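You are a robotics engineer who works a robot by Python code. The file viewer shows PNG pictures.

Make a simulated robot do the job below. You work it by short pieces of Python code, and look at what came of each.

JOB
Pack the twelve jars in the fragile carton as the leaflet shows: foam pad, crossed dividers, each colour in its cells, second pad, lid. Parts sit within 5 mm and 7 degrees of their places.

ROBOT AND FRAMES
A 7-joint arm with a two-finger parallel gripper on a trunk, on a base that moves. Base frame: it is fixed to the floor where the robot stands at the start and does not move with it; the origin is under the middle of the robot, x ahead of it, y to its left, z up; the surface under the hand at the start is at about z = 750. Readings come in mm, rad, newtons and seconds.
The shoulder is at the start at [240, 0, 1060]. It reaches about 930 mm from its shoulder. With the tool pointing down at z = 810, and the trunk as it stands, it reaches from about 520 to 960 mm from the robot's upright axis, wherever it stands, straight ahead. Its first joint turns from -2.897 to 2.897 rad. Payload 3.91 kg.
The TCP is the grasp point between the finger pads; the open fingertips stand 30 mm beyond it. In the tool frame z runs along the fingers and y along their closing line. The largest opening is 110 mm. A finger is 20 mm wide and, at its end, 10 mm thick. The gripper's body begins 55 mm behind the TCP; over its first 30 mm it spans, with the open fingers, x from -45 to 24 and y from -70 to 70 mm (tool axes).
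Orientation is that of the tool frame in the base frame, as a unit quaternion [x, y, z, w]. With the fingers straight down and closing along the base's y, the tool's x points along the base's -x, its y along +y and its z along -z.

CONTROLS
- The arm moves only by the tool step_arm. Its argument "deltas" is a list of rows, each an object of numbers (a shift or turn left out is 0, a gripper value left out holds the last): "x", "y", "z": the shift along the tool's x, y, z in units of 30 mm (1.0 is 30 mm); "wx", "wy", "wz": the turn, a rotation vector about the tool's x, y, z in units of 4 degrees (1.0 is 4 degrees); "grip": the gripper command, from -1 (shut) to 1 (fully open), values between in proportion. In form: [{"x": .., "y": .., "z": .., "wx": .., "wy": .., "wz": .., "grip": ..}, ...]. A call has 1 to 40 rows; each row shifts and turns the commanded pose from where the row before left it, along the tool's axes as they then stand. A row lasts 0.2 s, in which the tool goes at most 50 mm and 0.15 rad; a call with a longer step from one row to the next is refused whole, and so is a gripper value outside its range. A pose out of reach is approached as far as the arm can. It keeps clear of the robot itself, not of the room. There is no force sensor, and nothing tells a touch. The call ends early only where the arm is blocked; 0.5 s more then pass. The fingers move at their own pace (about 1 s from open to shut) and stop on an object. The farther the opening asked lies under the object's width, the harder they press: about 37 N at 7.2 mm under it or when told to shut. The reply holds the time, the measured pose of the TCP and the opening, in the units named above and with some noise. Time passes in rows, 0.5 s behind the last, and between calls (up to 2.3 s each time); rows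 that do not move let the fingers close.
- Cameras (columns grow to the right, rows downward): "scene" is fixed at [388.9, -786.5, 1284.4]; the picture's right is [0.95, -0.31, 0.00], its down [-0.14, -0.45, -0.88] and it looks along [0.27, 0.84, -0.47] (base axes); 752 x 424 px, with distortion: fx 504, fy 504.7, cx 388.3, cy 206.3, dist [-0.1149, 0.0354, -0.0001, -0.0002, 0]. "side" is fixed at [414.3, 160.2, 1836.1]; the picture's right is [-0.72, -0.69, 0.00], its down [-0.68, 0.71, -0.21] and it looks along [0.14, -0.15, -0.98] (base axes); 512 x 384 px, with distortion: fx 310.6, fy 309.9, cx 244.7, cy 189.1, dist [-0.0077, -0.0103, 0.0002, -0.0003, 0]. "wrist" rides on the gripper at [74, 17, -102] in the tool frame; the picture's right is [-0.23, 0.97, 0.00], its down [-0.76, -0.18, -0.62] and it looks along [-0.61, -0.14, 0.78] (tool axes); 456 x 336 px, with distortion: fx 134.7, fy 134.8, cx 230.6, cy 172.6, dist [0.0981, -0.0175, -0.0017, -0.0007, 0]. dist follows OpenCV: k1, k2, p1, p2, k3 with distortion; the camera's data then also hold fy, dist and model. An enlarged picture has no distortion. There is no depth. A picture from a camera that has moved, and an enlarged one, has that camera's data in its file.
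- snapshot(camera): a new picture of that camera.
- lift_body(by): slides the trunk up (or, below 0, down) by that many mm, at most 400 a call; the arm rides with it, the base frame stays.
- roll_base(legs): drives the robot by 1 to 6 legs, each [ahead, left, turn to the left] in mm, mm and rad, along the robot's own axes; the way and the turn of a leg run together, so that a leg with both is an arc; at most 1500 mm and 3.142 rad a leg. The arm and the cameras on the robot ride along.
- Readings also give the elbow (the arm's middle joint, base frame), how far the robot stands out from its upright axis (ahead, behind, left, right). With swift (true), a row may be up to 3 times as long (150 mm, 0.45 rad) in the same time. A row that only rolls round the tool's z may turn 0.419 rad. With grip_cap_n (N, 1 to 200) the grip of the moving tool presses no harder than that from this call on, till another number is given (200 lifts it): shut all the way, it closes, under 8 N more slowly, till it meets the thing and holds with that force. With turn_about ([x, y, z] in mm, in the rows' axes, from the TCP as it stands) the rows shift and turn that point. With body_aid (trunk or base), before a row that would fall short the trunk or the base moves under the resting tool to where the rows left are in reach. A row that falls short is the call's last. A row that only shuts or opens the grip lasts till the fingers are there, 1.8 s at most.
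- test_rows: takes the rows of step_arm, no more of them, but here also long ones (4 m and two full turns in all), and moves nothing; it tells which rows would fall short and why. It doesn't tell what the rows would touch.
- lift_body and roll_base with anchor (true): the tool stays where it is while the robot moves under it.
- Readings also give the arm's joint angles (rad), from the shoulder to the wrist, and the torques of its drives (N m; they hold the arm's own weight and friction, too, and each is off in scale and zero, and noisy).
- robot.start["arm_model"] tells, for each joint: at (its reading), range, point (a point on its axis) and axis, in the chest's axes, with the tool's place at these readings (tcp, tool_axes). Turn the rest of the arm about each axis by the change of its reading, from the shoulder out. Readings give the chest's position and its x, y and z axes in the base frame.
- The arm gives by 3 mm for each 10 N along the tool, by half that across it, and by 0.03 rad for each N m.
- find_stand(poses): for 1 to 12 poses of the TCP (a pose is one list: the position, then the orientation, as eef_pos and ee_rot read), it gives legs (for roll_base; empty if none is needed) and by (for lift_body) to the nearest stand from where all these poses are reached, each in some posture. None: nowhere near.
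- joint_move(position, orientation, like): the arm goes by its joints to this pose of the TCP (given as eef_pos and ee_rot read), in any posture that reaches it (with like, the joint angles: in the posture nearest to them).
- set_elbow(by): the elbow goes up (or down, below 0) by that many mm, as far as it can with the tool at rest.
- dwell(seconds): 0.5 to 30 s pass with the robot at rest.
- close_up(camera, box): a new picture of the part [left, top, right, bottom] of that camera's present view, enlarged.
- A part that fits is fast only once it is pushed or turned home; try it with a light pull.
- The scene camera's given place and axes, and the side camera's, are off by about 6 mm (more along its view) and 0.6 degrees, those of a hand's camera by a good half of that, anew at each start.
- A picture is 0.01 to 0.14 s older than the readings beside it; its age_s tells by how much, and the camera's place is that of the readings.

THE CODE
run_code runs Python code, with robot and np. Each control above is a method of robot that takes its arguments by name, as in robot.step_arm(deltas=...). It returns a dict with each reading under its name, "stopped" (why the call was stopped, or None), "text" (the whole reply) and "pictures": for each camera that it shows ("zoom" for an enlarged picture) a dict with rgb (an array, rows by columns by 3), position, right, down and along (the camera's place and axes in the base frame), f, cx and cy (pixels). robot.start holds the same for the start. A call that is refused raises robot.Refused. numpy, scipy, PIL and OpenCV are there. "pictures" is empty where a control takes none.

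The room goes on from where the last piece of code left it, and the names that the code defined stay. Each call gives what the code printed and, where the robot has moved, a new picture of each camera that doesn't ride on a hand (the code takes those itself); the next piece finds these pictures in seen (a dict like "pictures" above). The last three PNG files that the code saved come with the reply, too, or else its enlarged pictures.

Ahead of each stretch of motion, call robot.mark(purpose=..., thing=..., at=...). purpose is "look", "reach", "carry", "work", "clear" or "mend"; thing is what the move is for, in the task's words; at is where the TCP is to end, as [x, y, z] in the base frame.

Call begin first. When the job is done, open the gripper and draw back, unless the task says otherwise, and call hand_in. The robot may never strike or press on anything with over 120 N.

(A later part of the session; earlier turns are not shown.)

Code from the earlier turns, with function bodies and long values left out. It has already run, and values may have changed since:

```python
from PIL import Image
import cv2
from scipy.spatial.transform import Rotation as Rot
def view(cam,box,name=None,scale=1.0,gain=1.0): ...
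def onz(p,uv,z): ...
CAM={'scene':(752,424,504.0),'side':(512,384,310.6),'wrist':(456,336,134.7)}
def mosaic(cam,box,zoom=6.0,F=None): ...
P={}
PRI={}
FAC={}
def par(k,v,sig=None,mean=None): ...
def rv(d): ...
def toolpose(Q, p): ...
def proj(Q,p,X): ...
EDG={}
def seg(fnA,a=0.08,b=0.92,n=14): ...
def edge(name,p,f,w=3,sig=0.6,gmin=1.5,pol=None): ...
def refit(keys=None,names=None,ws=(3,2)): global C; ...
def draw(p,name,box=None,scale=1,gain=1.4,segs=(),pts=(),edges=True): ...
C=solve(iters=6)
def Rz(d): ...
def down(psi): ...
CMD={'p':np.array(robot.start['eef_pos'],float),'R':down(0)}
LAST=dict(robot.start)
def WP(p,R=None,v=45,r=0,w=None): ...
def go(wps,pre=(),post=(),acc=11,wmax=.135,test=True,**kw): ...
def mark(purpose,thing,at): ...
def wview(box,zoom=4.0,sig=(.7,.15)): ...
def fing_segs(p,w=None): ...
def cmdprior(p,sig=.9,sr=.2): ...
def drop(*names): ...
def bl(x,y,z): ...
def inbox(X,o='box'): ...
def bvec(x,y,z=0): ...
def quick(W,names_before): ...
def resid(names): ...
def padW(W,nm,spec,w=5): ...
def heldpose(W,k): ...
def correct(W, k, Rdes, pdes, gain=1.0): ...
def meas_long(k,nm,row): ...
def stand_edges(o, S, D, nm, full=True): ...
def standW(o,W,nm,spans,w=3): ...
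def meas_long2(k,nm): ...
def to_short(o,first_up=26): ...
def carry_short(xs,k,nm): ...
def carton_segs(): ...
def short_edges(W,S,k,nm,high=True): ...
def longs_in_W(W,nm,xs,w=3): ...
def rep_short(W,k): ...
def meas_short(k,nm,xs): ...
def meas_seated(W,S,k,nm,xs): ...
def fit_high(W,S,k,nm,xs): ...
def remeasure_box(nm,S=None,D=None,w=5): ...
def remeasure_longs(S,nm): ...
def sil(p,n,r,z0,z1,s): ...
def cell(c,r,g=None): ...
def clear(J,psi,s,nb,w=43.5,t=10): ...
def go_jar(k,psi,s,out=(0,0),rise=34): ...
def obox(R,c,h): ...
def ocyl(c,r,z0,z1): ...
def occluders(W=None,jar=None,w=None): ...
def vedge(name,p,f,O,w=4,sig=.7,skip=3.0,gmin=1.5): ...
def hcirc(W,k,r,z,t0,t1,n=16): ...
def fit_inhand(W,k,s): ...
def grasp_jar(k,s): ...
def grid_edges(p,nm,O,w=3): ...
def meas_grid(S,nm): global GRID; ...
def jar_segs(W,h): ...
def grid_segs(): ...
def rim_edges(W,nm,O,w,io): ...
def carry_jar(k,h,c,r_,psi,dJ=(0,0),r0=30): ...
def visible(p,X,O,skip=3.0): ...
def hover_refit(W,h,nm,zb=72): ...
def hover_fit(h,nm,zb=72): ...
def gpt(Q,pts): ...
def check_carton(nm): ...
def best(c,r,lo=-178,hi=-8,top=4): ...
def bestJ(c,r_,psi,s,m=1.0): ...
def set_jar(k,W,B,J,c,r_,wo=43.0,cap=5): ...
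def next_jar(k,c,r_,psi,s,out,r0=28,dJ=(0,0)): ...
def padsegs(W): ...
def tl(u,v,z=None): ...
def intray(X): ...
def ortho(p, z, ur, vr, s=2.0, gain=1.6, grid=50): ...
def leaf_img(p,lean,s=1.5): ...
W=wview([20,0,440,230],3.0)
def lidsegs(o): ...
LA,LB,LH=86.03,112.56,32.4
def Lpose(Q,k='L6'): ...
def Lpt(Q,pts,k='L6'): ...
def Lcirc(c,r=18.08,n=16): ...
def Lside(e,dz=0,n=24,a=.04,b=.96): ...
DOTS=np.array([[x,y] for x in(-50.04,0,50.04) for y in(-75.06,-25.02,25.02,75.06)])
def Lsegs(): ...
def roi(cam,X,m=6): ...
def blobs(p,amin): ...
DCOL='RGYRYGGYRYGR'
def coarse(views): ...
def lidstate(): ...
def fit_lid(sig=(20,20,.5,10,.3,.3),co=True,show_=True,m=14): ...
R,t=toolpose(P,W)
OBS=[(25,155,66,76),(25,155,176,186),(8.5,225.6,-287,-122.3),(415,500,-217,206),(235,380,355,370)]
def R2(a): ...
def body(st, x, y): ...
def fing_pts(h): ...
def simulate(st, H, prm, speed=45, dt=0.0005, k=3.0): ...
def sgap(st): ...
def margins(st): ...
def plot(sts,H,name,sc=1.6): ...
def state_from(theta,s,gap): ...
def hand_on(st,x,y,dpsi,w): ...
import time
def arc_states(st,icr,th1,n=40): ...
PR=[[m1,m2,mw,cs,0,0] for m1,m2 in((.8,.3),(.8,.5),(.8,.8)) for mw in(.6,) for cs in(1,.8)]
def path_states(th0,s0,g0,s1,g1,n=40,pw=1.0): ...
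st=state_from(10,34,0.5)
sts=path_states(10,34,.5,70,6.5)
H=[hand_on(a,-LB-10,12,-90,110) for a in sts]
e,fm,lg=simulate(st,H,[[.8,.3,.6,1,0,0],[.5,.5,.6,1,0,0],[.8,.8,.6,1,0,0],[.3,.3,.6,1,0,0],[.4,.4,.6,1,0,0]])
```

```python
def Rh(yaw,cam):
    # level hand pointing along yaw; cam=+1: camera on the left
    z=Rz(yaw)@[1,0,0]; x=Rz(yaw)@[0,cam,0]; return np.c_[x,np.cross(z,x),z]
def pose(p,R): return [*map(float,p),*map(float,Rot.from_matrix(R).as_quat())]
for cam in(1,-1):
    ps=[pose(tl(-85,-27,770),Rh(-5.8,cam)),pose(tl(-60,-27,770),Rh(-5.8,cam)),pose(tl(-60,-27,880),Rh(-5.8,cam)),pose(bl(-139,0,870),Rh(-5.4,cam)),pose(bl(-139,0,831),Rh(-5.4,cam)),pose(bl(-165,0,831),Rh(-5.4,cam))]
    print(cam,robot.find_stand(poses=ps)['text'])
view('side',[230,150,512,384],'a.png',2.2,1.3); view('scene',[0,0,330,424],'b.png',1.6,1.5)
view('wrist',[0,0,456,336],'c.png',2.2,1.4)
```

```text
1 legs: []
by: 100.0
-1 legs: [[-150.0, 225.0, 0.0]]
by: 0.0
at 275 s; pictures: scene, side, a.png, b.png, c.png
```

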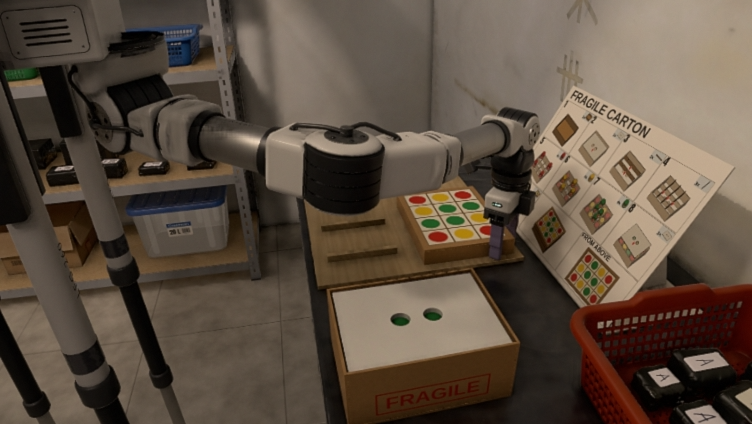

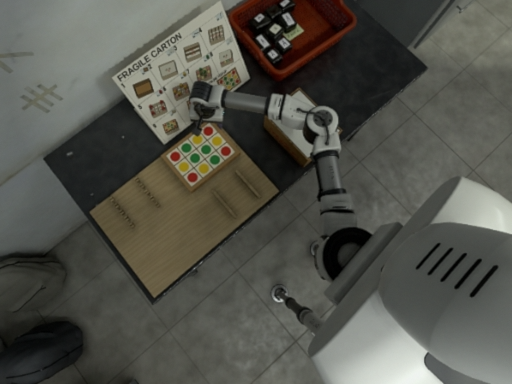

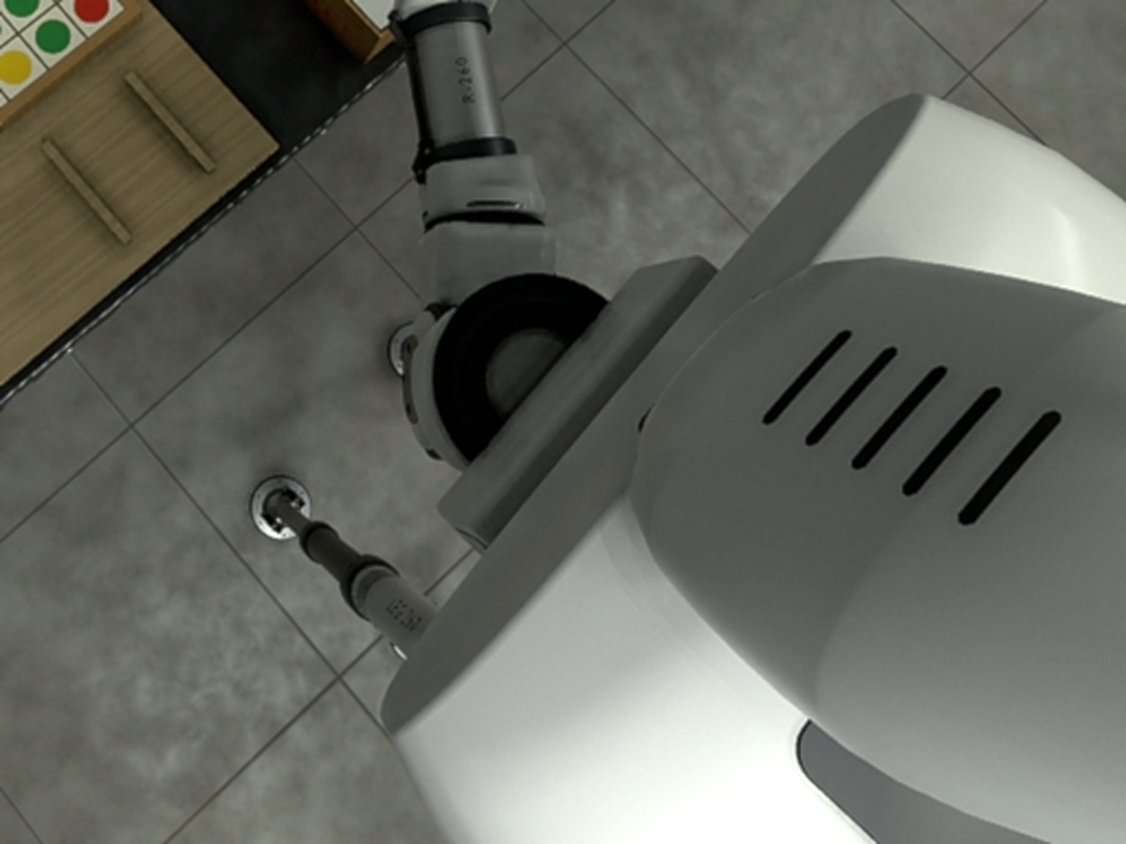

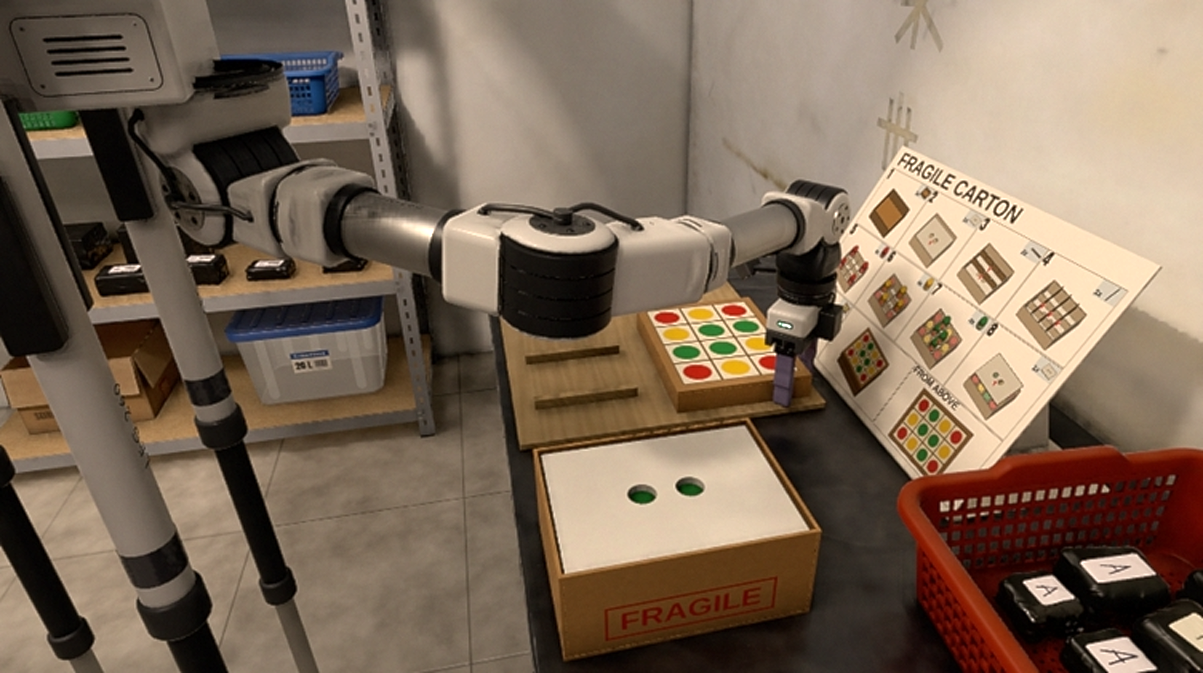

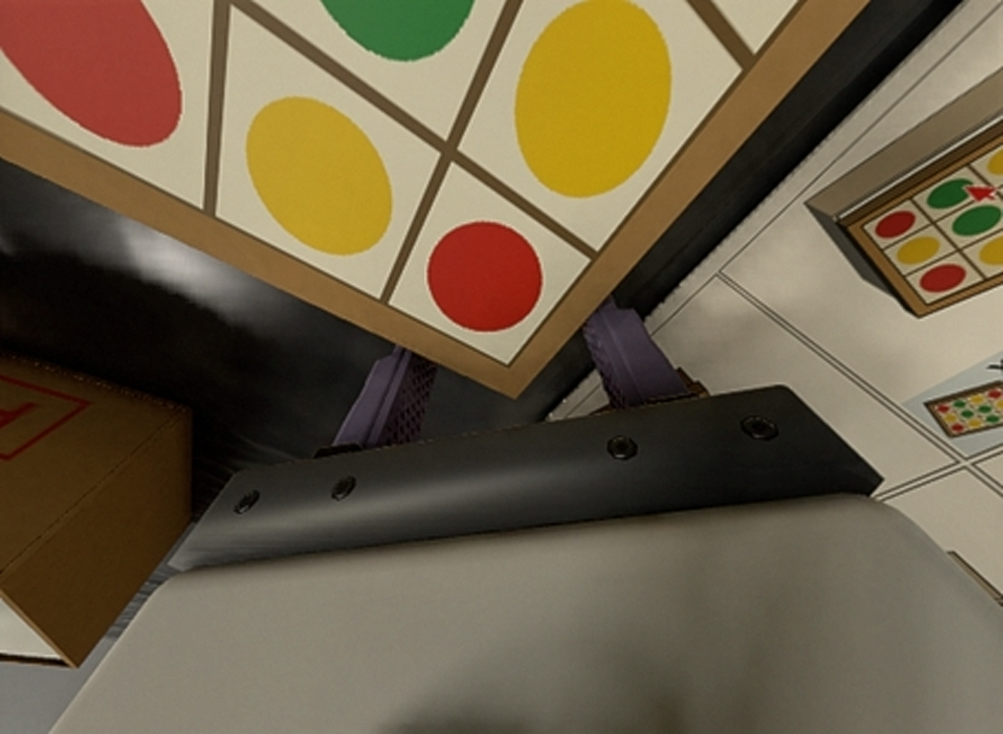

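```python
AM=robot.start['arm_model']; Q0=np.array(AM['at']); AX=np.array(AM['axis']); AX/=np.linalg.norm(AX,axis=1)[:,None]; PT=np.array(AM['point']); QR=np.array(AM['range'])
def fk(q,ch,yaw=0):
    R=Rz(yaw); t=np.array(ch,float); ps=[];ax=[]
    for i in range(7):
        ps.append(R@PT[i]+t); ax.append(R@AX[i]); Ri=cv2.Rodrigues(AX[i]*(q[i]-Q0[i]))[0]; t=t+R@(PT[i]-Ri@PT[i]); R=R@Ri
    return R@np.array(AM['tcp'])+t,R@np.array(AM['tool_axes']).T,np.array(ps),np.array(ax)
p_,R_,ps,_=fk(LAST['joint angles'],LAST['chest position']); print(p_.round(1),LAST['eef_pos'],np.abs(R_-CMD['R']).max().round(3),ps[3].round(0),LAST['elbow'])
def ik(p,R,q,ch,yaw=0,it=60,cen=0.1):
    q=np.array(q,float); mid=QR.mean(1); hw=np.diff(QR)[:,0]/2
    for k in range(it):
        p1,R1,ps,ax=fk(q,ch,yaw); e=np.r_[(p-p1)/300,cv2.Rodrigues(R@R1.T)[0].ravel()]; Jm=np.vstack([np.cross(ax,p1-ps).T/300,ax.T])
        Jp=Jm.T@np.linalg.inv(Jm@Jm.T+1e-4*np.eye(6)); x=(q-mid)/hw; g=-np.sign(x)*np.abs(x)**5/hw
        dq=Jp@e+(np.eye(7)-Jp@Jm)@g*cen*(k<it-6); dq*=min(1,.3/max(np.abs(dq).max(),1e-9)); q=np.clip(q+dq,QR[:,0],QR[:,1])
    return q,np.linalg.norm(e),np.minimum(q-QR[:,0],QR[:,1]-q).min(),ps
def follow(poses,q,ch,yaw=0,n=8,cen=.1,verbose=True):
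    p0,R0,_,_=fk(q,ch,yaw); out=[]
    for p,R in poses:
        w=cv2.Rodrigues(R@R0.T)[0].ravel(); mm=9; ee=0
        for f in np.linspace(0,1,n+1)[1:]: q,e,m,ps=ik(p0+(p-p0)*f,cv2.Rodrigues(w*f)[0]@R0,q,ch,yaw,14,cen); mm=min(mm,m); ee=max(ee,e)
        p0,R0=p,R; out.append(q)
        if verbose: print('  q',q.round(2),'err',round(ee,3),'margin',round(mm,2),'elbow',ps[3].round(0),'wrist',ps[5].round(0))
    return out
for back,up,left in((0,100,0),(150,0,0),(250,0,0),(250,-100,0),(350,0,0)):
    ch=[140-back,left,1062+up]; print(back,up,left)
    q=follow([(tl(150,-30,900),down(-100))],LAST['joint angles'],ch,verbose=False)[0]
    follow([(tl(-85,-27,800),Rh(-5.8,1)),(tl(-60,-27,770),Rh(-5.8,1)),(tl(-60,-27,880),Rh(-5.8,1)),(bl(-139,0,870),Rh(-5.4,1)),(bl(-139,0,831),Rh(-5.4,1))],q,ch)
```

```text
[829.5 -97.9 789.8] [828.1, -99.2, 791.5] 0.001 [ 502. -247. 1031.] [503.1, -247.8, 1033.6]
0 100 0
  q [ 2.86  1.34 -2.57  2.31 -2.69 -0.61 -1.74] err 0.577 margin 0.0 elbow [ -85. -113. 1052.] wrist [ 214. -192.  864.]
  q [ 2.86  1.24 -2.57  2.22 -2.68 -0.58 -1.76] err 0.595 margin 0.0 elbow [ -72. -110. 1016.] wrist [ 228. -198.  835.]
  q [ 2.86  1.42 -2.57  2.52 -2.5  -0.47 -1.86] err 0.574 margin 0.0 elbow [ -93. -115. 1079.] wrist [ 230. -158.  922.]
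  q [ 2.5   1.51 -2.48  2.15 -2.21 -0.67 -1.59] err 0.304 margin 0.0 elbow [ -34. -230. 1111.] wrist [ 231. -279.  870.]
  q [ 2.43  1.46 -2.55  2.05 -2.19 -0.75 -1.64] err 0.0 margin 0.01 elbow [ -17. -245. 1092.] wrist [ 231. -279.  831.]
150 0 0
  q [ 2.86  0.9  -2.57  2.51 -2.86  0.05 -1.55] err 0.219 margin 0.0 elbow [-159.  -91.  816.] wrist [ 201. -125.  824.]
  q [ 2.86  0.81 -2.57  2.4  -2.76  0.04 -1.69] err 0.239 margin 0.0 elbow [-136.  -85.  793.] wrist [ 222. -134.  796.]
  q [ 2.86  0.8  -2.57  2.57 -2.86  0.35 -1.41] err 0.217 margin 0.0 elbow [-133.  -84.  790.] wrist [ 222. -110.  851.]
  q [ 2.46  1.04 -1.98  2.27 -2.21  0.07 -1.59] err 0.132 margin 0.0 elbow [-125. -217.  868.] wrist [ 231. -279.  870.]
  q [ 2.44  1.06 -2.07  2.2  -2.04 -0.05 -1.79] err 0.0 margin 0.3 elbow [-124. -222.  873.] wrist [ 231. -279.  831.]
250 0 0
  q [ 2.86  0.56 -2.57  2.36 -2.86  0.26 -1.54] err 0.266 margin 0.0 elbow [-166.  -65.  742.] wrist [ 184. -122.  813.]
  q [ 2.86  0.5  -2.57  2.24 -2.86  0.2  -1.59] err 0.194 margin 0.0 elbow [-146.  -59.  732.] wrist [ 205. -130.  782.]
  q [ 2.82  0.39 -2.55  2.48 -2.86  0.56 -1.57] err 0.171 margin 0.0 elbow [-110.  -55.  719.] wrist [211. -95. 880.]
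  q [ 2.19  0.65 -1.7   2.11 -2.2   0.36 -1.8 ] err 0.0 margin 0.05 elbow [-107. -194.  772.] wrist [ 231. -279.  870.]
  q [ 2.23  0.67 -1.8   2.05 -2.11  0.25 -1.93] err 0.0 margin 0.46 elbow [-115. -192.  774.] wrist [ 231. -279.  831.]
250 -100 0
  q [ 2.8   0.46 -2.51  2.57 -2.86  0.59 -1.5 ] err 0.239 margin 0.0 elbow [-131.  -68.  628.] wrist [187. -93. 799.]
  q [ 2.84  0.41 -2.57  2.46 -2.86  0.52 -1.58] err 0.028 margin 0.0 elbow [-115.  -53.  620.] wrist [211. -97. 770.]
  q [ 2.3   0.2  -1.95  2.57 -2.85  0.95 -1.56] err 0.106 margin 0.0 elbow [-24. -65. 606.] wrist [ 224. -102.  867.]
  q [ 1.85  0.42 -1.13  2.23 -2.23  0.81 -1.83] err 0.033 margin 0.0 elbow [ -24. -165.  640.] wrist [ 231. -279.  870.]
  q [ 1.89  0.29 -1.15  2.19 -2.18  0.82 -2.03] err 0.0 margin 0.34 elbow [ -16. -120.  621.] wrist [ 231. -279.  831.]
350 0 0
  q [-2.86  1.15 -1.49  0.03 -1.43  2.01 -3.  ] err 4.873 margin 0.0 elbow [-436.   57.  915.] wrist [-745.  169.  764.]
  q [-2.86  1.13 -1.43  0.03 -1.37  2.01 -3.  ] err 4.035 margin 0.0 elbow [-432.   56.  908.] wrist [-736.  167.  746.]
  q [-2.86  1.18 -1.43  0.03 -1.36  2.01 -3.  ] err 4.14 margin 0.0 elbow [-439.   58.  922.] wrist [-749.  170.  774.]
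  q [-2.86  1.27 -1.44  0.03 -1.37  2.01 -3.  ] err 4.334 margin 0.0 elbow [-450.   61.  954.] wrist [-772.  177.  838.]
  q [-2.86  1.36 -1.5   0.03 -1.42  2.01 -3.  ] err 4.451 margin 0.0 elbow [-458.   63.  985.] wrist [-790.  182.  903.]
at 275 s; pictures: none, as the robot has not moved
```

```python
rng=np.random.default_rng(0)
def sols(p,R,ch,yaw=0,n=24):
    out=[]
    for k in range(n):
        q,e,m,ps=ik(p,R,rng.uniform(QR[:,0]*.8,QR[:,1]*.8),ch,yaw,70,.15)
        if e<2e-3 and not any(np.abs(q-o[0]).max()<.35 for o in out): out.append((q,m,ps))
    return sorted(out,key=lambda o:-o[1])
t0=time.time()
for cam in(1,-1):
  for back,left,up in((0,0,100),(150,0,100),(250,0,100),(300,-100,50),(400,-100,50),(400,0,0)):
    ch=[140-back,left,1062+up]; print('cam',cam,'stand',back,left,up)
    for q,m,ps in sols(tl(-60,-27,770),Rh(-5.8,cam),ch,n=14)[:3]:
        qq=q;mm=m;ee=0
        for p in(tl(-60,-27,880),bl(-139,90,875),bl(-139,0,870),bl(-139,0,831)):
            qq,e,m2,ps2=ik(p,Rh(-5.6,cam),qq,ch,0,25,.05); mm=min(mm,m2); ee=max(ee,e)
        print('   ',q.round(2),'m',round(m,2),'elbow',(ps[3]-[-back,left,0]).round(0),'->',qq.round(2),'m',round(mm,2),round(ee,3),(ps2[3]-[-back,left,0]).round(0))
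print(time.time()-t0)
```

```text
cam 1 stand 0 0 100
    [ 1.48 -0.84  0.11  2.15  1.68 -1.47 -0.26] m 0.31 elbow [214. 244. 896.] -> [ 1.33 -0.34  0.2   2.06  1.61 -1.42  0.15] m 0.08 0.0 [212.  83. 811.]
    [ 0.81 -0.94  0.25  2.15  2.03 -0.96 -0.41] m 0.21 elbow [ 47. 189. 922.] -> [ 0.58 -0.49  0.69  2.06  1.83 -1.09  0.1 ] m 0.08 0.0 [106.  61. 831.]
    [ 0.54 -1.    0.27  2.15 -0.89  0.77  2.57] m 0.15 elbow [ -9. 138. 938.] -> [-0.04 -0.89  0.85  2.06 -0.71  0.62  2.86] m 0.0 0.008 [-24. -36. 917.]
cam 1 stand 150 0 100
    [ 1.42 -0.75 -0.29  2.09  1.48 -1.07 -0.23] m 0.4 elbow [218. 219. 875.] -> [ 1.45 -0.24 -0.29  1.98  1.41 -1.09  0.19] m 0.15 0.0 [243.  55. 804.]
    [-0.23 -0.78  0.34  2.09  0.38  0.22  1.43] m 0.37 elbow [ 19. -63. 883.] -> [-0.73 -0.98  0.92  1.98  0.63  0.25  1.68] m 0.14 0.0 [  44. -211.  943.]
    [-0.42 -0.83  0.38  2.09  0.89  0.31  0.99] m 0.32 elbow [  22. -110.  895.] -> [-0.82 -1.08  0.88  1.98  1.01  0.34  1.38] m 0.03 0.0 [  50. -243.  973.]
cam 1 stand 250 0 100
    [ 1.25 -0.53 -0.49  1.96  1.43 -0.7  -0.14] m 0.61 elbow [207. 153. 836.] -> [ 1.36 -0.09 -0.47  1.83  1.36 -0.82  0.25] m 0.31 0.0 [256.   3. 801.]
    [-1.02  0.95  2.47  1.96 -2.06  1.36  2.76] m 0.1 elbow [402. 224. 929.] -> [-0.37  0.9   2.06  1.83 -2.37  1.61  2.94] m 0.0 0.001 [505.  70. 926.]
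    [-0.98  0.97  2.47  1.96  1.06 -1.4  -0.4 ] m 0.09 elbow [414. 223. 936.] -> [-0.57  0.6   1.95  1.83  1.02 -1.35  0.01] m 0.09 0.0 [420.  77. 858.]
cam 1 stand 300 -100 50
    [ 0.5  -0.39 -0.37  2.04  0.44 -0.13  1.  ] m 0.52 elbow [154.  61. 766.] -> [ 0.81 -0.13 -0.24  2.02  1.   -0.58  0.62] m 0.26 0.0 [237.  16. 751.]
    [ 0.27 -0.36 -0.21  2.04 -0.22 -0.12  1.72] m 0.52 elbow [151.  32. 763.] -> [-0.04 -0.15  0.53  2.02  0.96 -0.48  0.75] m 0.26 0.0 [217. -19. 751.]
    [ 0.69 -0.42 -0.49  2.04  0.82 -0.18  0.56] m 0.52 elbow [159.  88. 770.] -> [ 1.2  -0.16 -0.59  2.02  1.01 -0.63  0.56] m 0.26 0.0 [248.  33. 752.]
cam 1 stand 400 -100 50
    [ 1.29 -0.2  -1.14  1.79  0.37 -0.16  1.02] m 0.77 elbow [255.  64. 756.] -> [ 2.48 -0.31 -1.83  1.76  0.91 -0.66  0.43] m 0.33 0.0 [354.  46. 772.]
    [ 0.92 -0.11 -0.86  1.79 -0.24 -0.15  1.72] m 0.77 elbow [251.  30. 752.] -> [ 1.16  0.16 -0.82  1.76  0.78 -0.36  0.95] m 0.53 0.0 [296. -64. 760.]
    [ 0.34 -0.07 -0.33  1.79 -0.55 -0.18  2.09] m 0.77 elbow [250.   8. 750.] -> [ 0.53  0.11 -0.11  1.76  0.85 -0.43  0.78] m 0.53 0.0 [307. -35. 758.]
cam 1 stand 400 0 0
    [-1.27 -0.17  1.39  1.88  0.08 -0.28  1.66] m 0.69 elbow [257. -62. 706.] -> [-1.58 -0.67  1.77  1.68  0.58 -0.21  1.66] m 0.46 0.0 [ 276. -228.  784.]
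    [-1.26  0.31  1.75  1.88  0.82 -0.53  0.49] m 0.69 elbow [305.  89. 718.] -> [-0.26  0.54  1.2   1.68  0.85 -0.97  0.35] m 0.48 0.0 [438.  19. 760.]
    [-0.2  -0.02  0.44  1.88  0.47 -0.32  1.13] m 0.69 elbow [267. -10. 701.] -> [ 0.2   0.32  0.52  1.68  0.96 -0.75  0.58] m 0.48 0.0 [375. -44. 729.]
cam -1 stand 0 0 100
    [ 0.88 -0.92  0.24  2.15 -1.16  1.02 -0.38] m 0.23 elbow [ 63. 200. 918.] -> [ 0.64 -0.47  0.67  2.06 -1.33  1.12  0.11] m 0.08 0.0 [116.  65. 828.]
cam -1 stand 150 0 100
    [ 0.39 -0.68  0.12  2.09 -1.14  0.42 -0.39] m 0.47 elbow [ 54.  72. 860.] -> [-0.17 -0.48  0.9   1.98 -1.34  0.55  0.17] m 0.15 0.0 [ 99. -52. 833.]
    [ 0.14 -0.71  0.21  2.09  2.34 -0.29  2.49] m 0.44 elbow [ 33.  22. 866.] -> [-0.53 -0.77  0.96  1.98  2.53 -0.24  2.78] m 0.15 0.0 [  50. -145.  890.]
    [ 1.43 -0.75 -0.3   2.09 -1.67  1.08 -0.23] m 0.4 elbow [220. 220. 876.] -> [ 1.45 -0.24 -0.28  1.98 -1.73  1.09  0.19] m 0.15 0.0 [243.  55. 804.]
cam -1 stand 250 0 100
    [-0.42 -0.53  0.48  1.96  0.94  0.11 -2.27] m 0.61 elbow [106. -77. 835.] -> [-0.02 -0.11  0.8   1.83  1.43 -0.69 -2.86] m 0.14 0.0 [224. -26. 801.]
    [ 0.71 -0.44 -0.19  1.96 -1.55  0.44 -0.11] m 0.61 elbow [152.  85. 821.] -> [ 0.8  -0.08  0.05  1.83 -1.76  0.77  0.26] m 0.31 0.0 [244.  -7. 800.]
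    [ 1.1  -0.5  -0.42  1.96 -1.67  0.62 -0.12] m 0.61 elbow [188. 134. 830.] -> [ 1.2  -0.08 -0.32  1.83 -1.78  0.8   0.25] m 0.31 0.0 [252.  -0. 800.]
cam -1 stand 300 -100 50
    [ 0.37 -0.37 -0.28  2.04  0.07 -0.12 -1.74] m 0.52 elbow [152.  44. 764.] -> [ 0.35 -0.13  0.18  2.02  0.98 -0.53 -2.46] m 0.26 0.0 [226.  -2. 751.]
    [ 0.49 -0.38 -0.36  2.04  0.43 -0.13 -2.13] m 0.52 elbow [154.  61. 766.] -> [ 0.76 -0.13 -0.19  2.02  1.   -0.57 -2.52] m 0.26 0.0 [235.  13. 751.]
    [ 0.17 -0.35 -0.14  2.04 -0.46 -0.13 -1.16] m 0.52 elbow [150.  21. 762.] -> [-0.49 -0.23  0.91  2.02  0.88 -0.39 -2.23] m 0.26 0.0 [200. -53. 756.]
cam -1 stand 400 -100 50
    [-1.32 -0.21  1.15  1.79 -0.99 -0.34 -0.41] m 0.77 elbow [257. -65. 757.] -> [-1.55 -0.53  1.58  1.76 -0.25 -0.23 -0.8 ] m 0.53 0.0 [ 271. -184.  802.]
    [ 1.3  -0.2  -1.14  1.79  0.38 -0.16 -2.14] m 0.77 elbow [255.  65. 756.] -> [ 2.51 -0.27 -1.9   1.76  0.92 -0.63 -2.68] m 0.3 0.0 [347.  37. 768.]
    [-0.44 -0.08  0.41  1.79 -0.74 -0.21 -0.81] m 0.77 elbow [250. -10. 751.] -> [-0.15  0.14  0.64  1.76  0.89 -0.5  -2.49] m 0.52 0.0 [320.  -9. 759.]
cam -1 stand 400 0 0
    [-1.14 -0.09  1.32  1.88  0.29 -0.29 -1.76] m 0.69 elbow [261. -36. 703.] -> [-1.57 -0.69  1.75  1.68  0.51 -0.2  -1.4 ] m 0.44 0.0 [ 275. -233.  788.]
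    [-1.39 -0.35  1.39  1.88 -0.39 -0.3  -0.85] m 0.69 elbow [ 254. -120.  721.] -> [-1.55 -0.78  1.65  1.68  0.1  -0.17 -0.89] m 0.3 0.0 [ 271. -256.  809.]
    [ 0.17 -0.02  0.08  1.88  0.49 -0.32 -2.03] m 0.69 elbow [267.  -8. 701.] -> [ 0.52  0.28  0.11  1.68  0.98 -0.66 -2.47] m 0.48 0.0 [354. -71. 726.]
8.74345350265503
at 275 s; pictures: none, as the robot has not moved
```

```python
for back,left,up in((300,0,50),(350,0,0),(400,0,0),(400,0,60),(450,0,0),(400,100,0),(400,-100,0),(500,0,0)):
    ch=[140-back,left,1062+up]; print('stand',back,left,up)
    for q2 in(.5,.9,1.2):
        row=[]
        q=np.array([1.7,q2,-1.8,1.9,-1.5,0.7,-1.5])
        for p in(tl(-85,-27,770),bl(-139,0,870),bl(-139,0,831)):
            for k in range(60):
                p1,R1,ps,ax=fk(q,ch); e=np.r_[(p-p1)/300,cv2.Rodrigues(Rh(-5.6,1)@R1.T)[0].ravel(),q2-q[1]]; Jm=np.vstack([np.cross(ax,p1-ps).T/300,ax.T,np.eye(7)[1]])
                dq=np.linalg.solve(Jm.T@Jm+1e-3*np.eye(7),Jm.T@e); q=q+dq*min(1,.3/np.abs(dq).max())
            row.append((q.round(2).tolist(),round(np.minimum(q-QR[:,0],QR[:,1]-q).min(),2),(ps[3]-[-back,left,0]).round(0).tolist(),round(np.linalg.norm(e),2)))
        print('  ',row[0],'|',row[1])
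```

```text
stand 300 0 50
code101:9: RuntimeWarning: divide by zero encountered in scalar divide
  dq=np.linalg.solve(Jm.T@Jm+1e-3*np.eye(7),Jm.T@e); q=q+dq*min(1,.3/np.abs(dq).max())
   ([2.59, 0.5, -2.54, 2.06, -3.99, 0.14, -0.45], np.float64(-1.13), [125.0, -94.0, 782.0], np.float64(0.0)) | ([2.04, 0.5, -1.6, 1.92, -2.09, 0.33, -2.07], np.float64(0.64), [195.0, -169.0, 795.0], np.float64(0.0))
   ([1.88, 0.9, -2.35, 2.06, -4.36, 0.68, 0.31], np.float64(-1.49), [182.0, -261.0, 869.0], np.float64(0.0)) | ([1.95, 0.9, -1.82, 1.92, -3.64, 0.15, -0.21], np.float64(-0.78), [170.0, -270.0, 881.0], np.float64(0.0))
   ([1.52, 1.2, -2.43, 2.06, -4.24, 1.08, 0.54], np.float64(-1.37), [280.0, -324.0, 957.0], np.float64(0.0)) | ([1.83, 1.2, -1.99, 1.92, -4.23, 0.4, 0.62], np.float64(-1.37), [187.0, -328.0, 968.0], np.float64(0.0))
stand 350 0 0
   ([2.15, 0.5, -2.19, 2.08, -3.74, 0.33, -0.59], np.float64(-0.88), [180.0, -146.0, 736.0], np.float64(0.0)) | ([1.68, 0.5, -1.27, 1.88, -2.31, 0.44, -1.85], np.float64(0.55), [253.0, -185.0, 751.0], np.float64(0.0))
   ([1.73, 0.9, -2.15, 2.08, -4.09, 0.69, 0.12], np.float64(-1.22), [226.0, -271.0, 823.0], np.float64(0.0)) | ([1.76, 0.9, -1.62, 1.88, -3.12, 0.24, -0.69], np.float64(-0.26), [221.0, -282.0, 837.0], np.float64(0.0))
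   ([1.48, 1.2, -2.24, 2.08, -4.07, 0.98, 0.41], np.float64(-1.2), [296.0, -324.0, 911.0], np.float64(0.0)) | ([1.71, 1.2, -1.82, 1.88, -3.87, 0.36, 0.31], np.float64(-1.0), [228.0, -334.0, 923.0], np.float64(0.0))
stand 400 0 0
   ([1.81, 0.5, -1.93, 1.95, -3.8, 0.38, -0.47], np.float64(-0.93), [233.0, -165.0, 740.0], np.float64(0.0)) | ([1.39, 0.5, -1.02, 1.74, -2.33, 0.43, -1.89], np.float64(0.53), [303.0, -181.0, 755.0], np.float64(0.0))
   ([1.55, 0.9, -2.02, 1.95, -4.03, 0.69, 0.14], np.float64(-1.17), [277.0, -272.0, 826.0], np.float64(0.0)) | ([1.59, 0.9, -1.52, 1.74, -3.16, 0.24, -0.66], np.float64(-0.3), [271.0, -284.0, 840.0], np.float64(0.0))
   ([1.36, 1.2, -2.16, 1.95, -4.0, 0.96, 0.44], np.float64(-1.14), [339.0, -315.0, 913.0], np.float64(0.0)) | ([1.56, 1.2, -1.77, 1.74, -3.86, 0.36, 0.33], np.float64(-0.99), [278.0, -333.0, 925.0], np.float64(0.0))
stand 400 0 60
   ([1.81, 0.5, -2.0, 1.8, -4.24, 0.33, -0.02], np.float64(-1.38), [233.0, -163.0, 799.0], np.float64(0.0)) | ([1.49, 0.5, -1.18, 1.64, -2.17, 0.28, -2.05], np.float64(0.69), [288.0, -181.0, 812.0], np.float64(0.0))
   ([1.5, 0.9, -2.11, 1.8, -4.23, 0.74, 0.38], np.float64(-1.37), [291.0, -268.0, 884.0], np.float64(0.0)) | ([1.59, 0.9, -1.64, 1.64, -3.88, 0.18, 0.07], np.float64(-1.02), [271.0, -281.0, 896.0], np.float64(0.0))
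   ([1.25, 1.2, -2.28, 1.8, -4.09, 1.05, 0.62], np.float64(-1.23), [369.0, -302.0, 970.0], np.float64(0.0)) | ([1.52, 1.2, -1.9, 1.64, -4.2, 0.43, 0.7], np.float64(-1.34), [291.0, -329.0, 981.0], np.float64(0.0))
stand 450 0 0
   ([1.52, 0.5, -1.68, 1.81, -3.81, 0.38, -0.43], np.float64(-0.94), [283.0, -167.0, 744.0], np.float64(0.0)) | ([1.04, 0.5, -0.65, 1.58, -2.3, 0.46, -2.05], np.float64(0.56), [358.0, -159.0, 759.0], np.float64(0.0))
   ([1.39, 0.9, -1.9, 1.81, -4.0, 0.68, 0.16], np.float64(-1.13), [323.0, -264.0, 829.0], np.float64(0.0)) | ([1.41, 0.9, -1.41, 1.58, -3.14, 0.22, -0.69], np.float64(-0.28), [321.0, -276.0, 843.0], np.float64(0.0))
   ([1.23, 1.2, -2.08, 1.81, -3.95, 0.92, 0.47], np.float64(-1.09), [378.0, -301.0, 915.0], np.float64(0.0)) | ([1.41, 1.2, -1.71, 1.58, -3.87, 0.34, 0.38], np.float64(-1.01), [327.0, -324.0, 927.0], np.float64(0.0))
stand 400 100 0
   ([1.86, 0.5, -1.73, 1.84, -3.12, 0.18, -1.1], np.float64(-0.25), [226.0, -171.0, 743.0], np.float64(0.0)) | ([0.97, 0.5, -0.28, 1.49, -1.97, 0.68, -2.48], np.float64(0.53), [363.0, -161.0, 762.0], np.float64(0.0))
   ([1.69, 0.9, -1.92, 1.84, -4.1, 0.42, 0.24], np.float64(-1.24), [239.0, -276.0, 829.0], np.float64(0.0)) | ([1.54, 0.9, -1.33, 1.49, -1.69, 0.16, -2.14], np.float64(0.87), [282.0, -286.0, 845.0], np.float64(0.0))
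   ([1.53, 1.2, -2.1, 1.84, -4.15, 0.7, 0.59], np.float64(-1.29), [283.0, -328.0, 915.0], np.float64(0.0)) | ([1.56, 1.2, -1.68, 1.49, -4.59, 0.14, 1.09], np.float64(-1.73), [277.0, -334.0, 928.0], np.float64(0.0))
stand 400 -100 0
   ([1.6, 0.5, -1.99, 1.98, -4.02, 0.64, -0.29], np.float64(-1.16), [267.0, -161.0, 739.0], np.float64(0.0)) | ([1.48, 0.5, -1.32, 1.92, -2.95, 0.45, -1.26], np.float64(-0.09), [290.0, -176.0, 750.0], np.float64(0.0))
   ([1.3, 0.9, -2.05, 1.98, -4.0, 0.99, 0.1], np.float64(-1.14), [342.0, -254.0, 825.0], np.float64(0.0)) | ([1.53, 0.9, -1.65, 1.92, -3.5, 0.48, -0.34], np.float64(-0.64), [286.0, -279.0, 836.0], np.float64(0.0))
   ([1.1, 1.2, -2.18, 1.98, -3.89, 1.24, 0.37], np.float64(-1.03), [416.0, -279.0, 913.0], np.float64(0.0)) | ([1.47, 1.2, -1.84, 1.92, -3.73, 0.62, 0.18], np.float64(-0.87), [306.0, -327.0, 923.0], np.float64(0.0))
stand 500 0 0
   ([1.24, 0.5, -1.41, 1.65, -3.8, 0.35, -0.43], np.float64(-0.94), [331.0, -157.0, 749.0], np.float64(0.0)) | ([0.38, 0.52, 0.19, 1.42, -2.27, 0.6, -2.45], np.float64(0.55), [414.0, -112.0, 765.0], np.float64(0.06))
   ([1.23, 0.9, -1.77, 1.65, -3.98, 0.64, 0.19], np.float64(-1.12), [366.0, -250.0, 833.0], np.float64(0.0)) | ([1.22, 0.9, -1.26, 1.4, -3.04, 0.18, -0.83], np.float64(-0.18), [371.0, -260.0, 847.0], np.float64(0.0))
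   ([1.11, 1.2, -2.01, 1.65, -3.92, 0.87, 0.51], np.float64(-1.06), [415.0, -282.0, 917.0], np.float64(0.0)) | ([1.26, 1.2, -1.65, 1.4, -3.93, 0.3, 0.45], np.float64(-1.07), [376.0, -308.0, 929.0], np.float64(0.0))
at 275 s; pictures: none, as the robot has not moved
```

```python
from scipy.optimize import minimize,fsolve
SUP=np.array([[a*LB,b*LA] for a in(-1,1) for b in(-1,1)])
def icr_for(px,py,phi,cs=1.0):
    # CW turn; returns (x_i,y_i) with ICR at body (x_i,-y_i)
    def res(z):
        v=np.c_[SUP[:,1]*cs+z[1],z[0]-SUP[:,0]*cs]; f=v/np.linalg.norm(v,axis=1)[:,None]; F=f.sum(0); T=(SUP[:,1]*cs*f[:,0]-SUP[:,0]*cs*f[:,1]).sum()
        return [np.arctan2(F[1],F[0])-phi,(T-(py*F[0]-px*F[1]))/100]
    return fsolve(res,[160*np.sin(phi),160*np.cos(phi)])
for ph in(0,10,20,25,30,35,40): print(ph,[icr_for(-LB,yc,np.radians(ph)).round(0).tolist() for yc in(70,78)])
PH=np.radians(np.arange(-10,41,5)); TAB={yc:np.array([icr_for(-LB,yc,p) for p in PH]) for yc in(60,70,74,78)}
def roll_out(th0,s0,g0,phis,yc=74,n=45):
    st=state_from(th0,s0,g0); out=[st]; d=(90-th0)/n
    for i in range(n):
        ph=np.interp((i+.5)/n,np.linspace(0,1,len(phis)),phis); z=[np.interp(np.radians(ph),PH,TAB[yc][:,j]) for j in(0,1)]
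        c=body(st,z[0],-z[1]); st=np.r_[c+R2(-np.radians(d))@(st[:2]-c),st[2]+d]; out.append(st)
    return np.array(out)
def marg2(sts):
    m=np.array([margins(a) for a in sts]); f=np.array([421-body(a,-LB-20,79)[0] for a in sts]); return np.c_[m[:,[0,2,3]],f]
for pm in(22,28,34):
  for th0 in(3,):
    o=minimize(lambda z:-marg2(roll_out(th0,z[0],z[1],np.clip(z[2:],-10,pm),n=22)).min(),[12,14,pm-2,pm-2,pm-2,pm-2],method='Nelder-Mead',options=dict(maxfev=350,initial_simplex=np.array([12,14,pm-2,pm-2,pm-2,pm-2])+np.vstack([np.zeros(6),np.diag([6,6,-6,-6,-6,-6])])))
    z=o.x; sts=roll_out(th0,z[0],z[1],np.clip(z[2:],-10,pm)); print(pm,th0,z.round(1),'margins',marg2(sts).min(0).round(1),'start',sts[0].round(0),'end',sts[-1].round(0))
```

```text
0 [[-0.0, 229.0], [-0.0, 212.0]]
10 [[46.0, 183.0], [46.0, 172.0]]
20 [[86.0, 131.0], [87.0, 124.0]]
25 [[103.0, 102.0], [106.0, 97.0]]
code102:8: RuntimeWarning: The iteration is not making good progress, as measured by the 
 improvement from the last five Jacobian evaluations.
  return fsolve(res,[160*np.sin(phi),160*np.cos(phi)])
30 [[113.0, 86.0], [113.0, 86.0]]
35 [[113.0, 86.0], [113.0, 86.0]]
40 [[112.0, 86.0], [112.0, 87.0]]
22 3 [ 7.7  6.7 17.2 21.8  9.5  3.4] margins [0.1 0.3 3.  0.9] start [253. 166.   3.] end [154. -22.  90.]
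28 3 [ 4.4  4.5 20.7 20.7 15.2 22.4] margins [-0.4 -0.4  2.1 -0.5] start [251. 169.   3.] end [198. -36.  90.]
34 3 [ 7.6 -1.5 28.1 19.9 19.4 31.7] margins [-1.9 -1.6  1.3 -1.7] start [245. 166.   3.] end [222. -38.  90.]
at 275 s; pictures: none, as the robot has not moved
```

```python
from scipy.interpolate import PchipInterpolator as PC
def nominal(keys,th0=None,n=44):
    K=np.array(keys,float); T=np.linspace(K[0,0] if th0 is None else th0,K[-1,0],n); return np.array([state_from(t,PC(K[:,0],K[:,1])(t),PC(K[:,0],K[:,2])(t)) for t in T])
KEY=[(3,14,9),(15,23.5,4.5),(30,35.5,3),(45,46,3),(60,53,3.5),(75,58,4),(90,66,7)]
sts=nominal(KEY); print('nominal margins',marg2(sts).min(0).round(1),sts[0].round(1),sts[-1].round(1))
st0=lidstate(); h0=np.array([349.6,32.6,-45,64.3]); d=sts[0]-st0
def rel(st,h): t=np.radians(st[2]); e=h[:2]-st[:2]; return -e[0]*np.sin(t)-e[1]*np.cos(t),e[0]*np.cos(t)-e[1]*np.sin(t)
x0,y0=rel(st0,h0); H1=[hand_on(st0+d*f,x0,y0,-45+st0[2],64.3) for f in np.linspace(0,1,12)]
e,fm,lg=simulate(st0,H1,[[m,m,.6,cs,0,0] for m in(.4,.8) for cs in(1,.8)]); print('push 1',e.round(1),H1[-1].round(1))
H=[hand_on(a,-LB-10,12.5,-90,110) for a in np.vstack([sts,[sts[-1]+[-d_,0,0] for d_ in np.linspace(3,45,6)]])]
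PR=[[m,m,mw,cs,du,0] for m,mw,cs,du in((.3,.6,1,0),(.4,.6,1,0),(.8,.6,1,0),(.8,1,1,0),(.4,.6,.8,0),(.8,.6,.8,0),(.6,.6,1,2),(.6,.6,1,-2))]
e,fm,lg=simulate(sts[0],H,PR)
for j,p_ in enumerate(PR): print(p_,e[j].round(0),fm[j].round(1),np.array([margins(a) for a in lg[::2,j]]).min(0).round(1),[(round(a[2]),*np.round(sgap(a)).tolist()) for a in lg[20::20,j]])
```

```text
nominal margins [3.  3.2 8.8 6.4] [255.1 159.5   3. ] [201.6 -27.   90. ]
push 1 [[254.8 159.    3.1]
 [254.9 159.1   3.2]
 [254.5 158.9   2.9]
 [254.6 159.    3. ]] [320.2  58.8 -47.4  64.3]
[0.3, 0.3, 0.6, 1, 0, 0] [156. -20.  90.] [1.2 0.7 0.  0.2 0.  0. ] [-0.2 14.8 -0.1 11.7] [(20, 29.0, 4.0), (37, 44.0, 3.0), (53, 59.0, 6.0), (71, 70.0, 3.0), (87, 91.0, 2.0)]
[0.4, 0.4, 0.6, 1, 0, 0] [156. -25.  90.] [0.9 0.  0.  0.3 0.  0. ] [ 4.1 14.8 -0.1  8.7] [(20, 28.0, 5.0), (37, 43.0, 5.0), (54, 56.0, 8.0), (74, 62.0, 6.0), (90, 83.0, 5.0)]
[0.8, 0.8, 0.6, 1, 0, 0] [156. -27.  90.] [0.9 0.  0.  0.3 0.  0. ] [ 4.1 14.8 -0.1  8.7] [(20, 28.0, 5.0), (37, 43.0, 5.0), (54, 56.0, 8.0), (74, 61.0, 7.0), (90, 83.0, 7.0)]
[0.8, 0.8, 1, 1, 0, 0] [156. -27.  90.] [0.9 0.  0.  0.5 0.  0. ] [ 4.1 14.8 -0.1  8.7] [(20, 28.0, 5.0), (37, 43.0, 5.0), (54, 56.0, 8.0), (74, 61.0, 7.0), (90, 83.0, 7.0)]
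[0.4, 0.4, 0.6, 0.8, 0, 0] [156. -25.  90.] [1.1 0.  0.  0.  0.  0. ] [ 1.4 14.8  5.  10. ] [(20, 28.0, 3.0), (38, 41.0, 1.0), (56, 51.0, 2.0), (75, 58.0, 2.0), (90, 83.0, 5.0)]
[0.8, 0.8, 0.6, 0.8, 0, 0] [156. -27.  90.] [1.1 0.  0.  0.  0.  0. ] [ 3.  14.8  3.2  8.8] [(20, 28.0, 4.0), (38, 41.0, 3.0), (56, 51.0, 3.0), (75, 58.0, 4.0), (90, 83.0, 7.0)]
[0.6, 0.6, 0.6, 1, 2, 0] [158. -25.  90.] [0.6 0.  0.  0.3 0.  0. ] [ 3.8 14.8 -0.1  8.3] [(20, 28.0, 4.0), (37, 41.0, 4.0), (54, 55.0, 8.0), (74, 60.0, 7.0), (90, 81.0, 5.0)]
[0.6, 0.6, 0.6, 1, -2, 0] [154. -29.  90.] [1.7 0.  0.  0.3 0.  0. ] [ 4.3 14.8 -0.1  9.2] [(20, 29.0, 5.0), (37, 44.0, 5.0), (54, 58.0, 9.0), (75, 61.0, 6.0), (90, 85.0, 9.0)]
at 275 s; pictures: none, as the robot has not moved
```

```python
YT=P['tray'][3]; tv=lambda du,dv,dz=0:Rz(YT)@[du,dv,dz]
T=CMD['p']+tv(-29.4,26.2,3); mark('work','lid',T)
go([WP(T,down(YT-47.4),v=9)])
P['L6'][:2]=tl(255,159)[:2]; P['L6'][3]=YT-3; S1,S2=fit_lid(); print(np.round(sgap(lidstate()),1),margins(lidstate()).round(1))
```

```text
6 rows
t 276.0 pos [802.9, -70.8, 795.9] err [-0.8 -2.4 -0.1] rot err [-0.15 -0.05 -0.25] w 64.4 stopped None
  q [0.887, 1.496, -1.658, 1.52, -1.644, 1.48, -1.571] tau [-0.95, 17.54, 8.53, 0.84, -0.03, -0.11, 0.05] elbow [492.9, -257.0, 1036.6] chest [140.3, 0.3, 1063.2]
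coarse (24, np.float64(0.14))
sc 245 0.16 | sd 282 0.16 | L6 [748.09  36.   791.    -8.71   0.03  -0.03] sd [0.05 0.05 0.05 0.03 0.04 0.06] state u,v,theta [255.5 158.2   2.9]
[15.4  9.8] [  9.8  15.3 169.1  70.8]
at 276 s; pictures: scene, side, b.png, c.png
```

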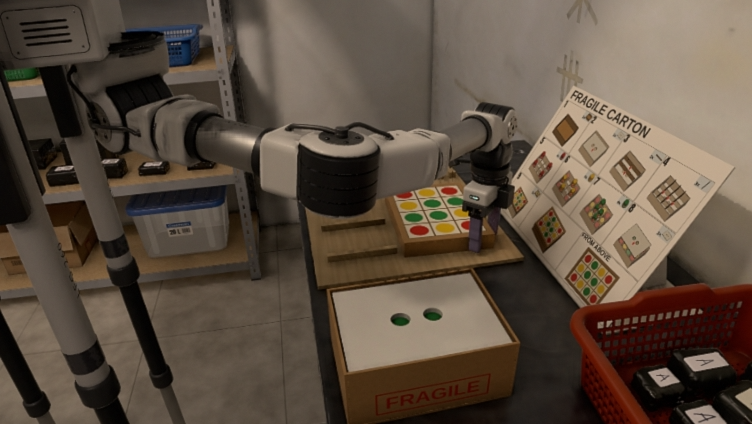

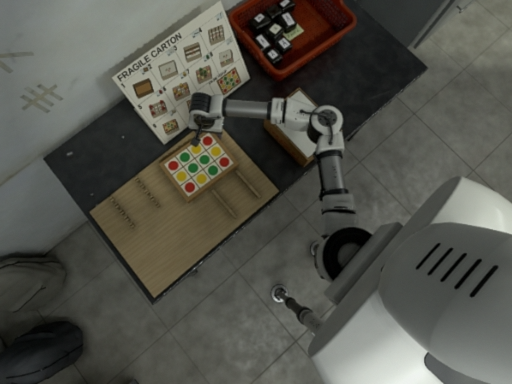

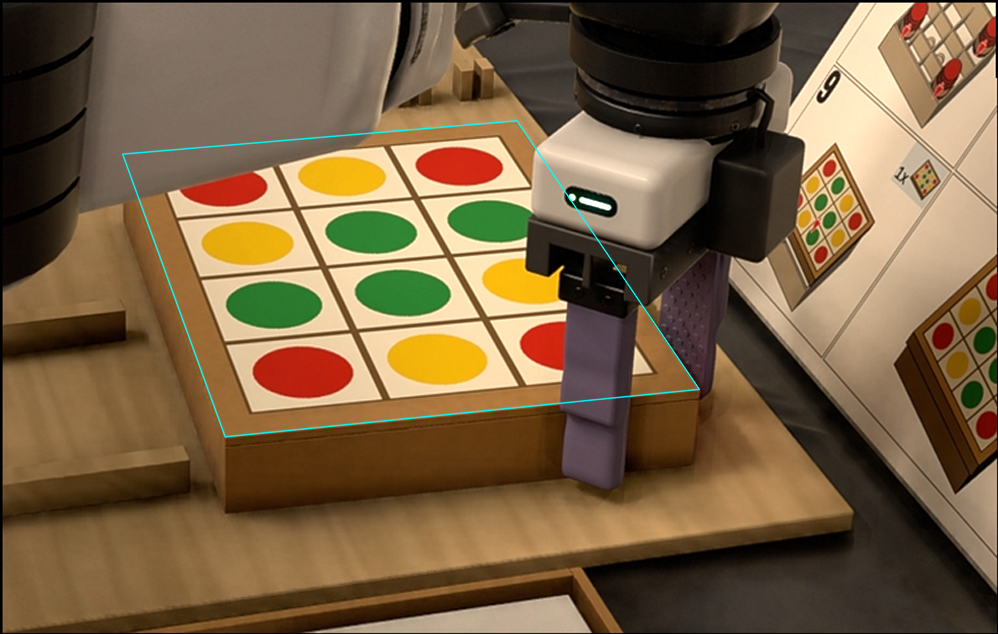

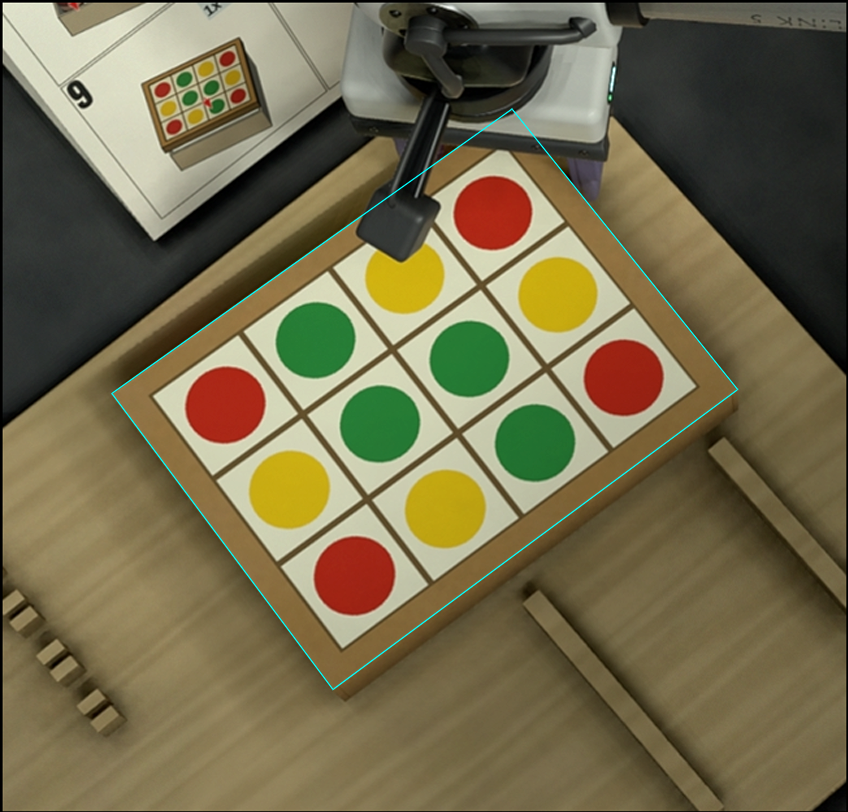

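```python
def hwp(h,z=800,**k): return WP(tl(h[0],h[1],z),down(YT+h[2]),**k)
st=lidstate(); p0=CMD['p'].copy(); back=-CMD['R'][:,0]
KEY=[(st[2],*sgap(st)),(15,24,5),(30,35.5,3.2),(45,46,3),(60,53,3.5),(75,58,4),(90,66,7)]
sts=nominal(KEY,n=30); HH=[hand_on(a,-LB-10,12.5,-90,110) for a in sts]
hA=hand_on(st,-LB-19,12.5,-90,110); A=tl(hA[0],hA[1],800)
mark('reach','lid',A)
go([WP(p0+4*back+[0,0,5],CMD['R'],v=8,w=110),WP(p0+5*back+[0,0,48],r=14,v=22),WP(A+[0,0,46],down(YT+hA[2]),r=16,v=45),WP(A+[0,0,3],v=15)])
W=wview([20,0,440,230],2.2); cmdprior(W); draw(W,'a.png',scale=1.3,segs=Lsegs()+fing_segs(W))
R,t=toolpose(P,W); print('tool',intray(t).round(1),intray(LAST['eef_pos']).round(1),intray(CMD['p']).round(1))
```

```text
14 rows
t 279.2 pos [777.8, 163.9, 801.4] err [-2.6 -0.3 -1.6] rot err [-0.15  0.17  0.11] w 109.6 stopped None
  q [0.473, 1.518, -1.649, 1.536, -1.62, 1.496, -0.354] tau [0.29, 17.59, 8.5, 0.48, -0.14, -0.15, 0.04] elbow [576.8, -131.2, 1039.1] chest [140.3, 0.0, 1058.5]
tool [[273.1 288.7 800.6]] [[272.1 288.5 801.4]] [[274.6 289.  803. ]]
at 279 s; pictures: scene, side, a.png
```

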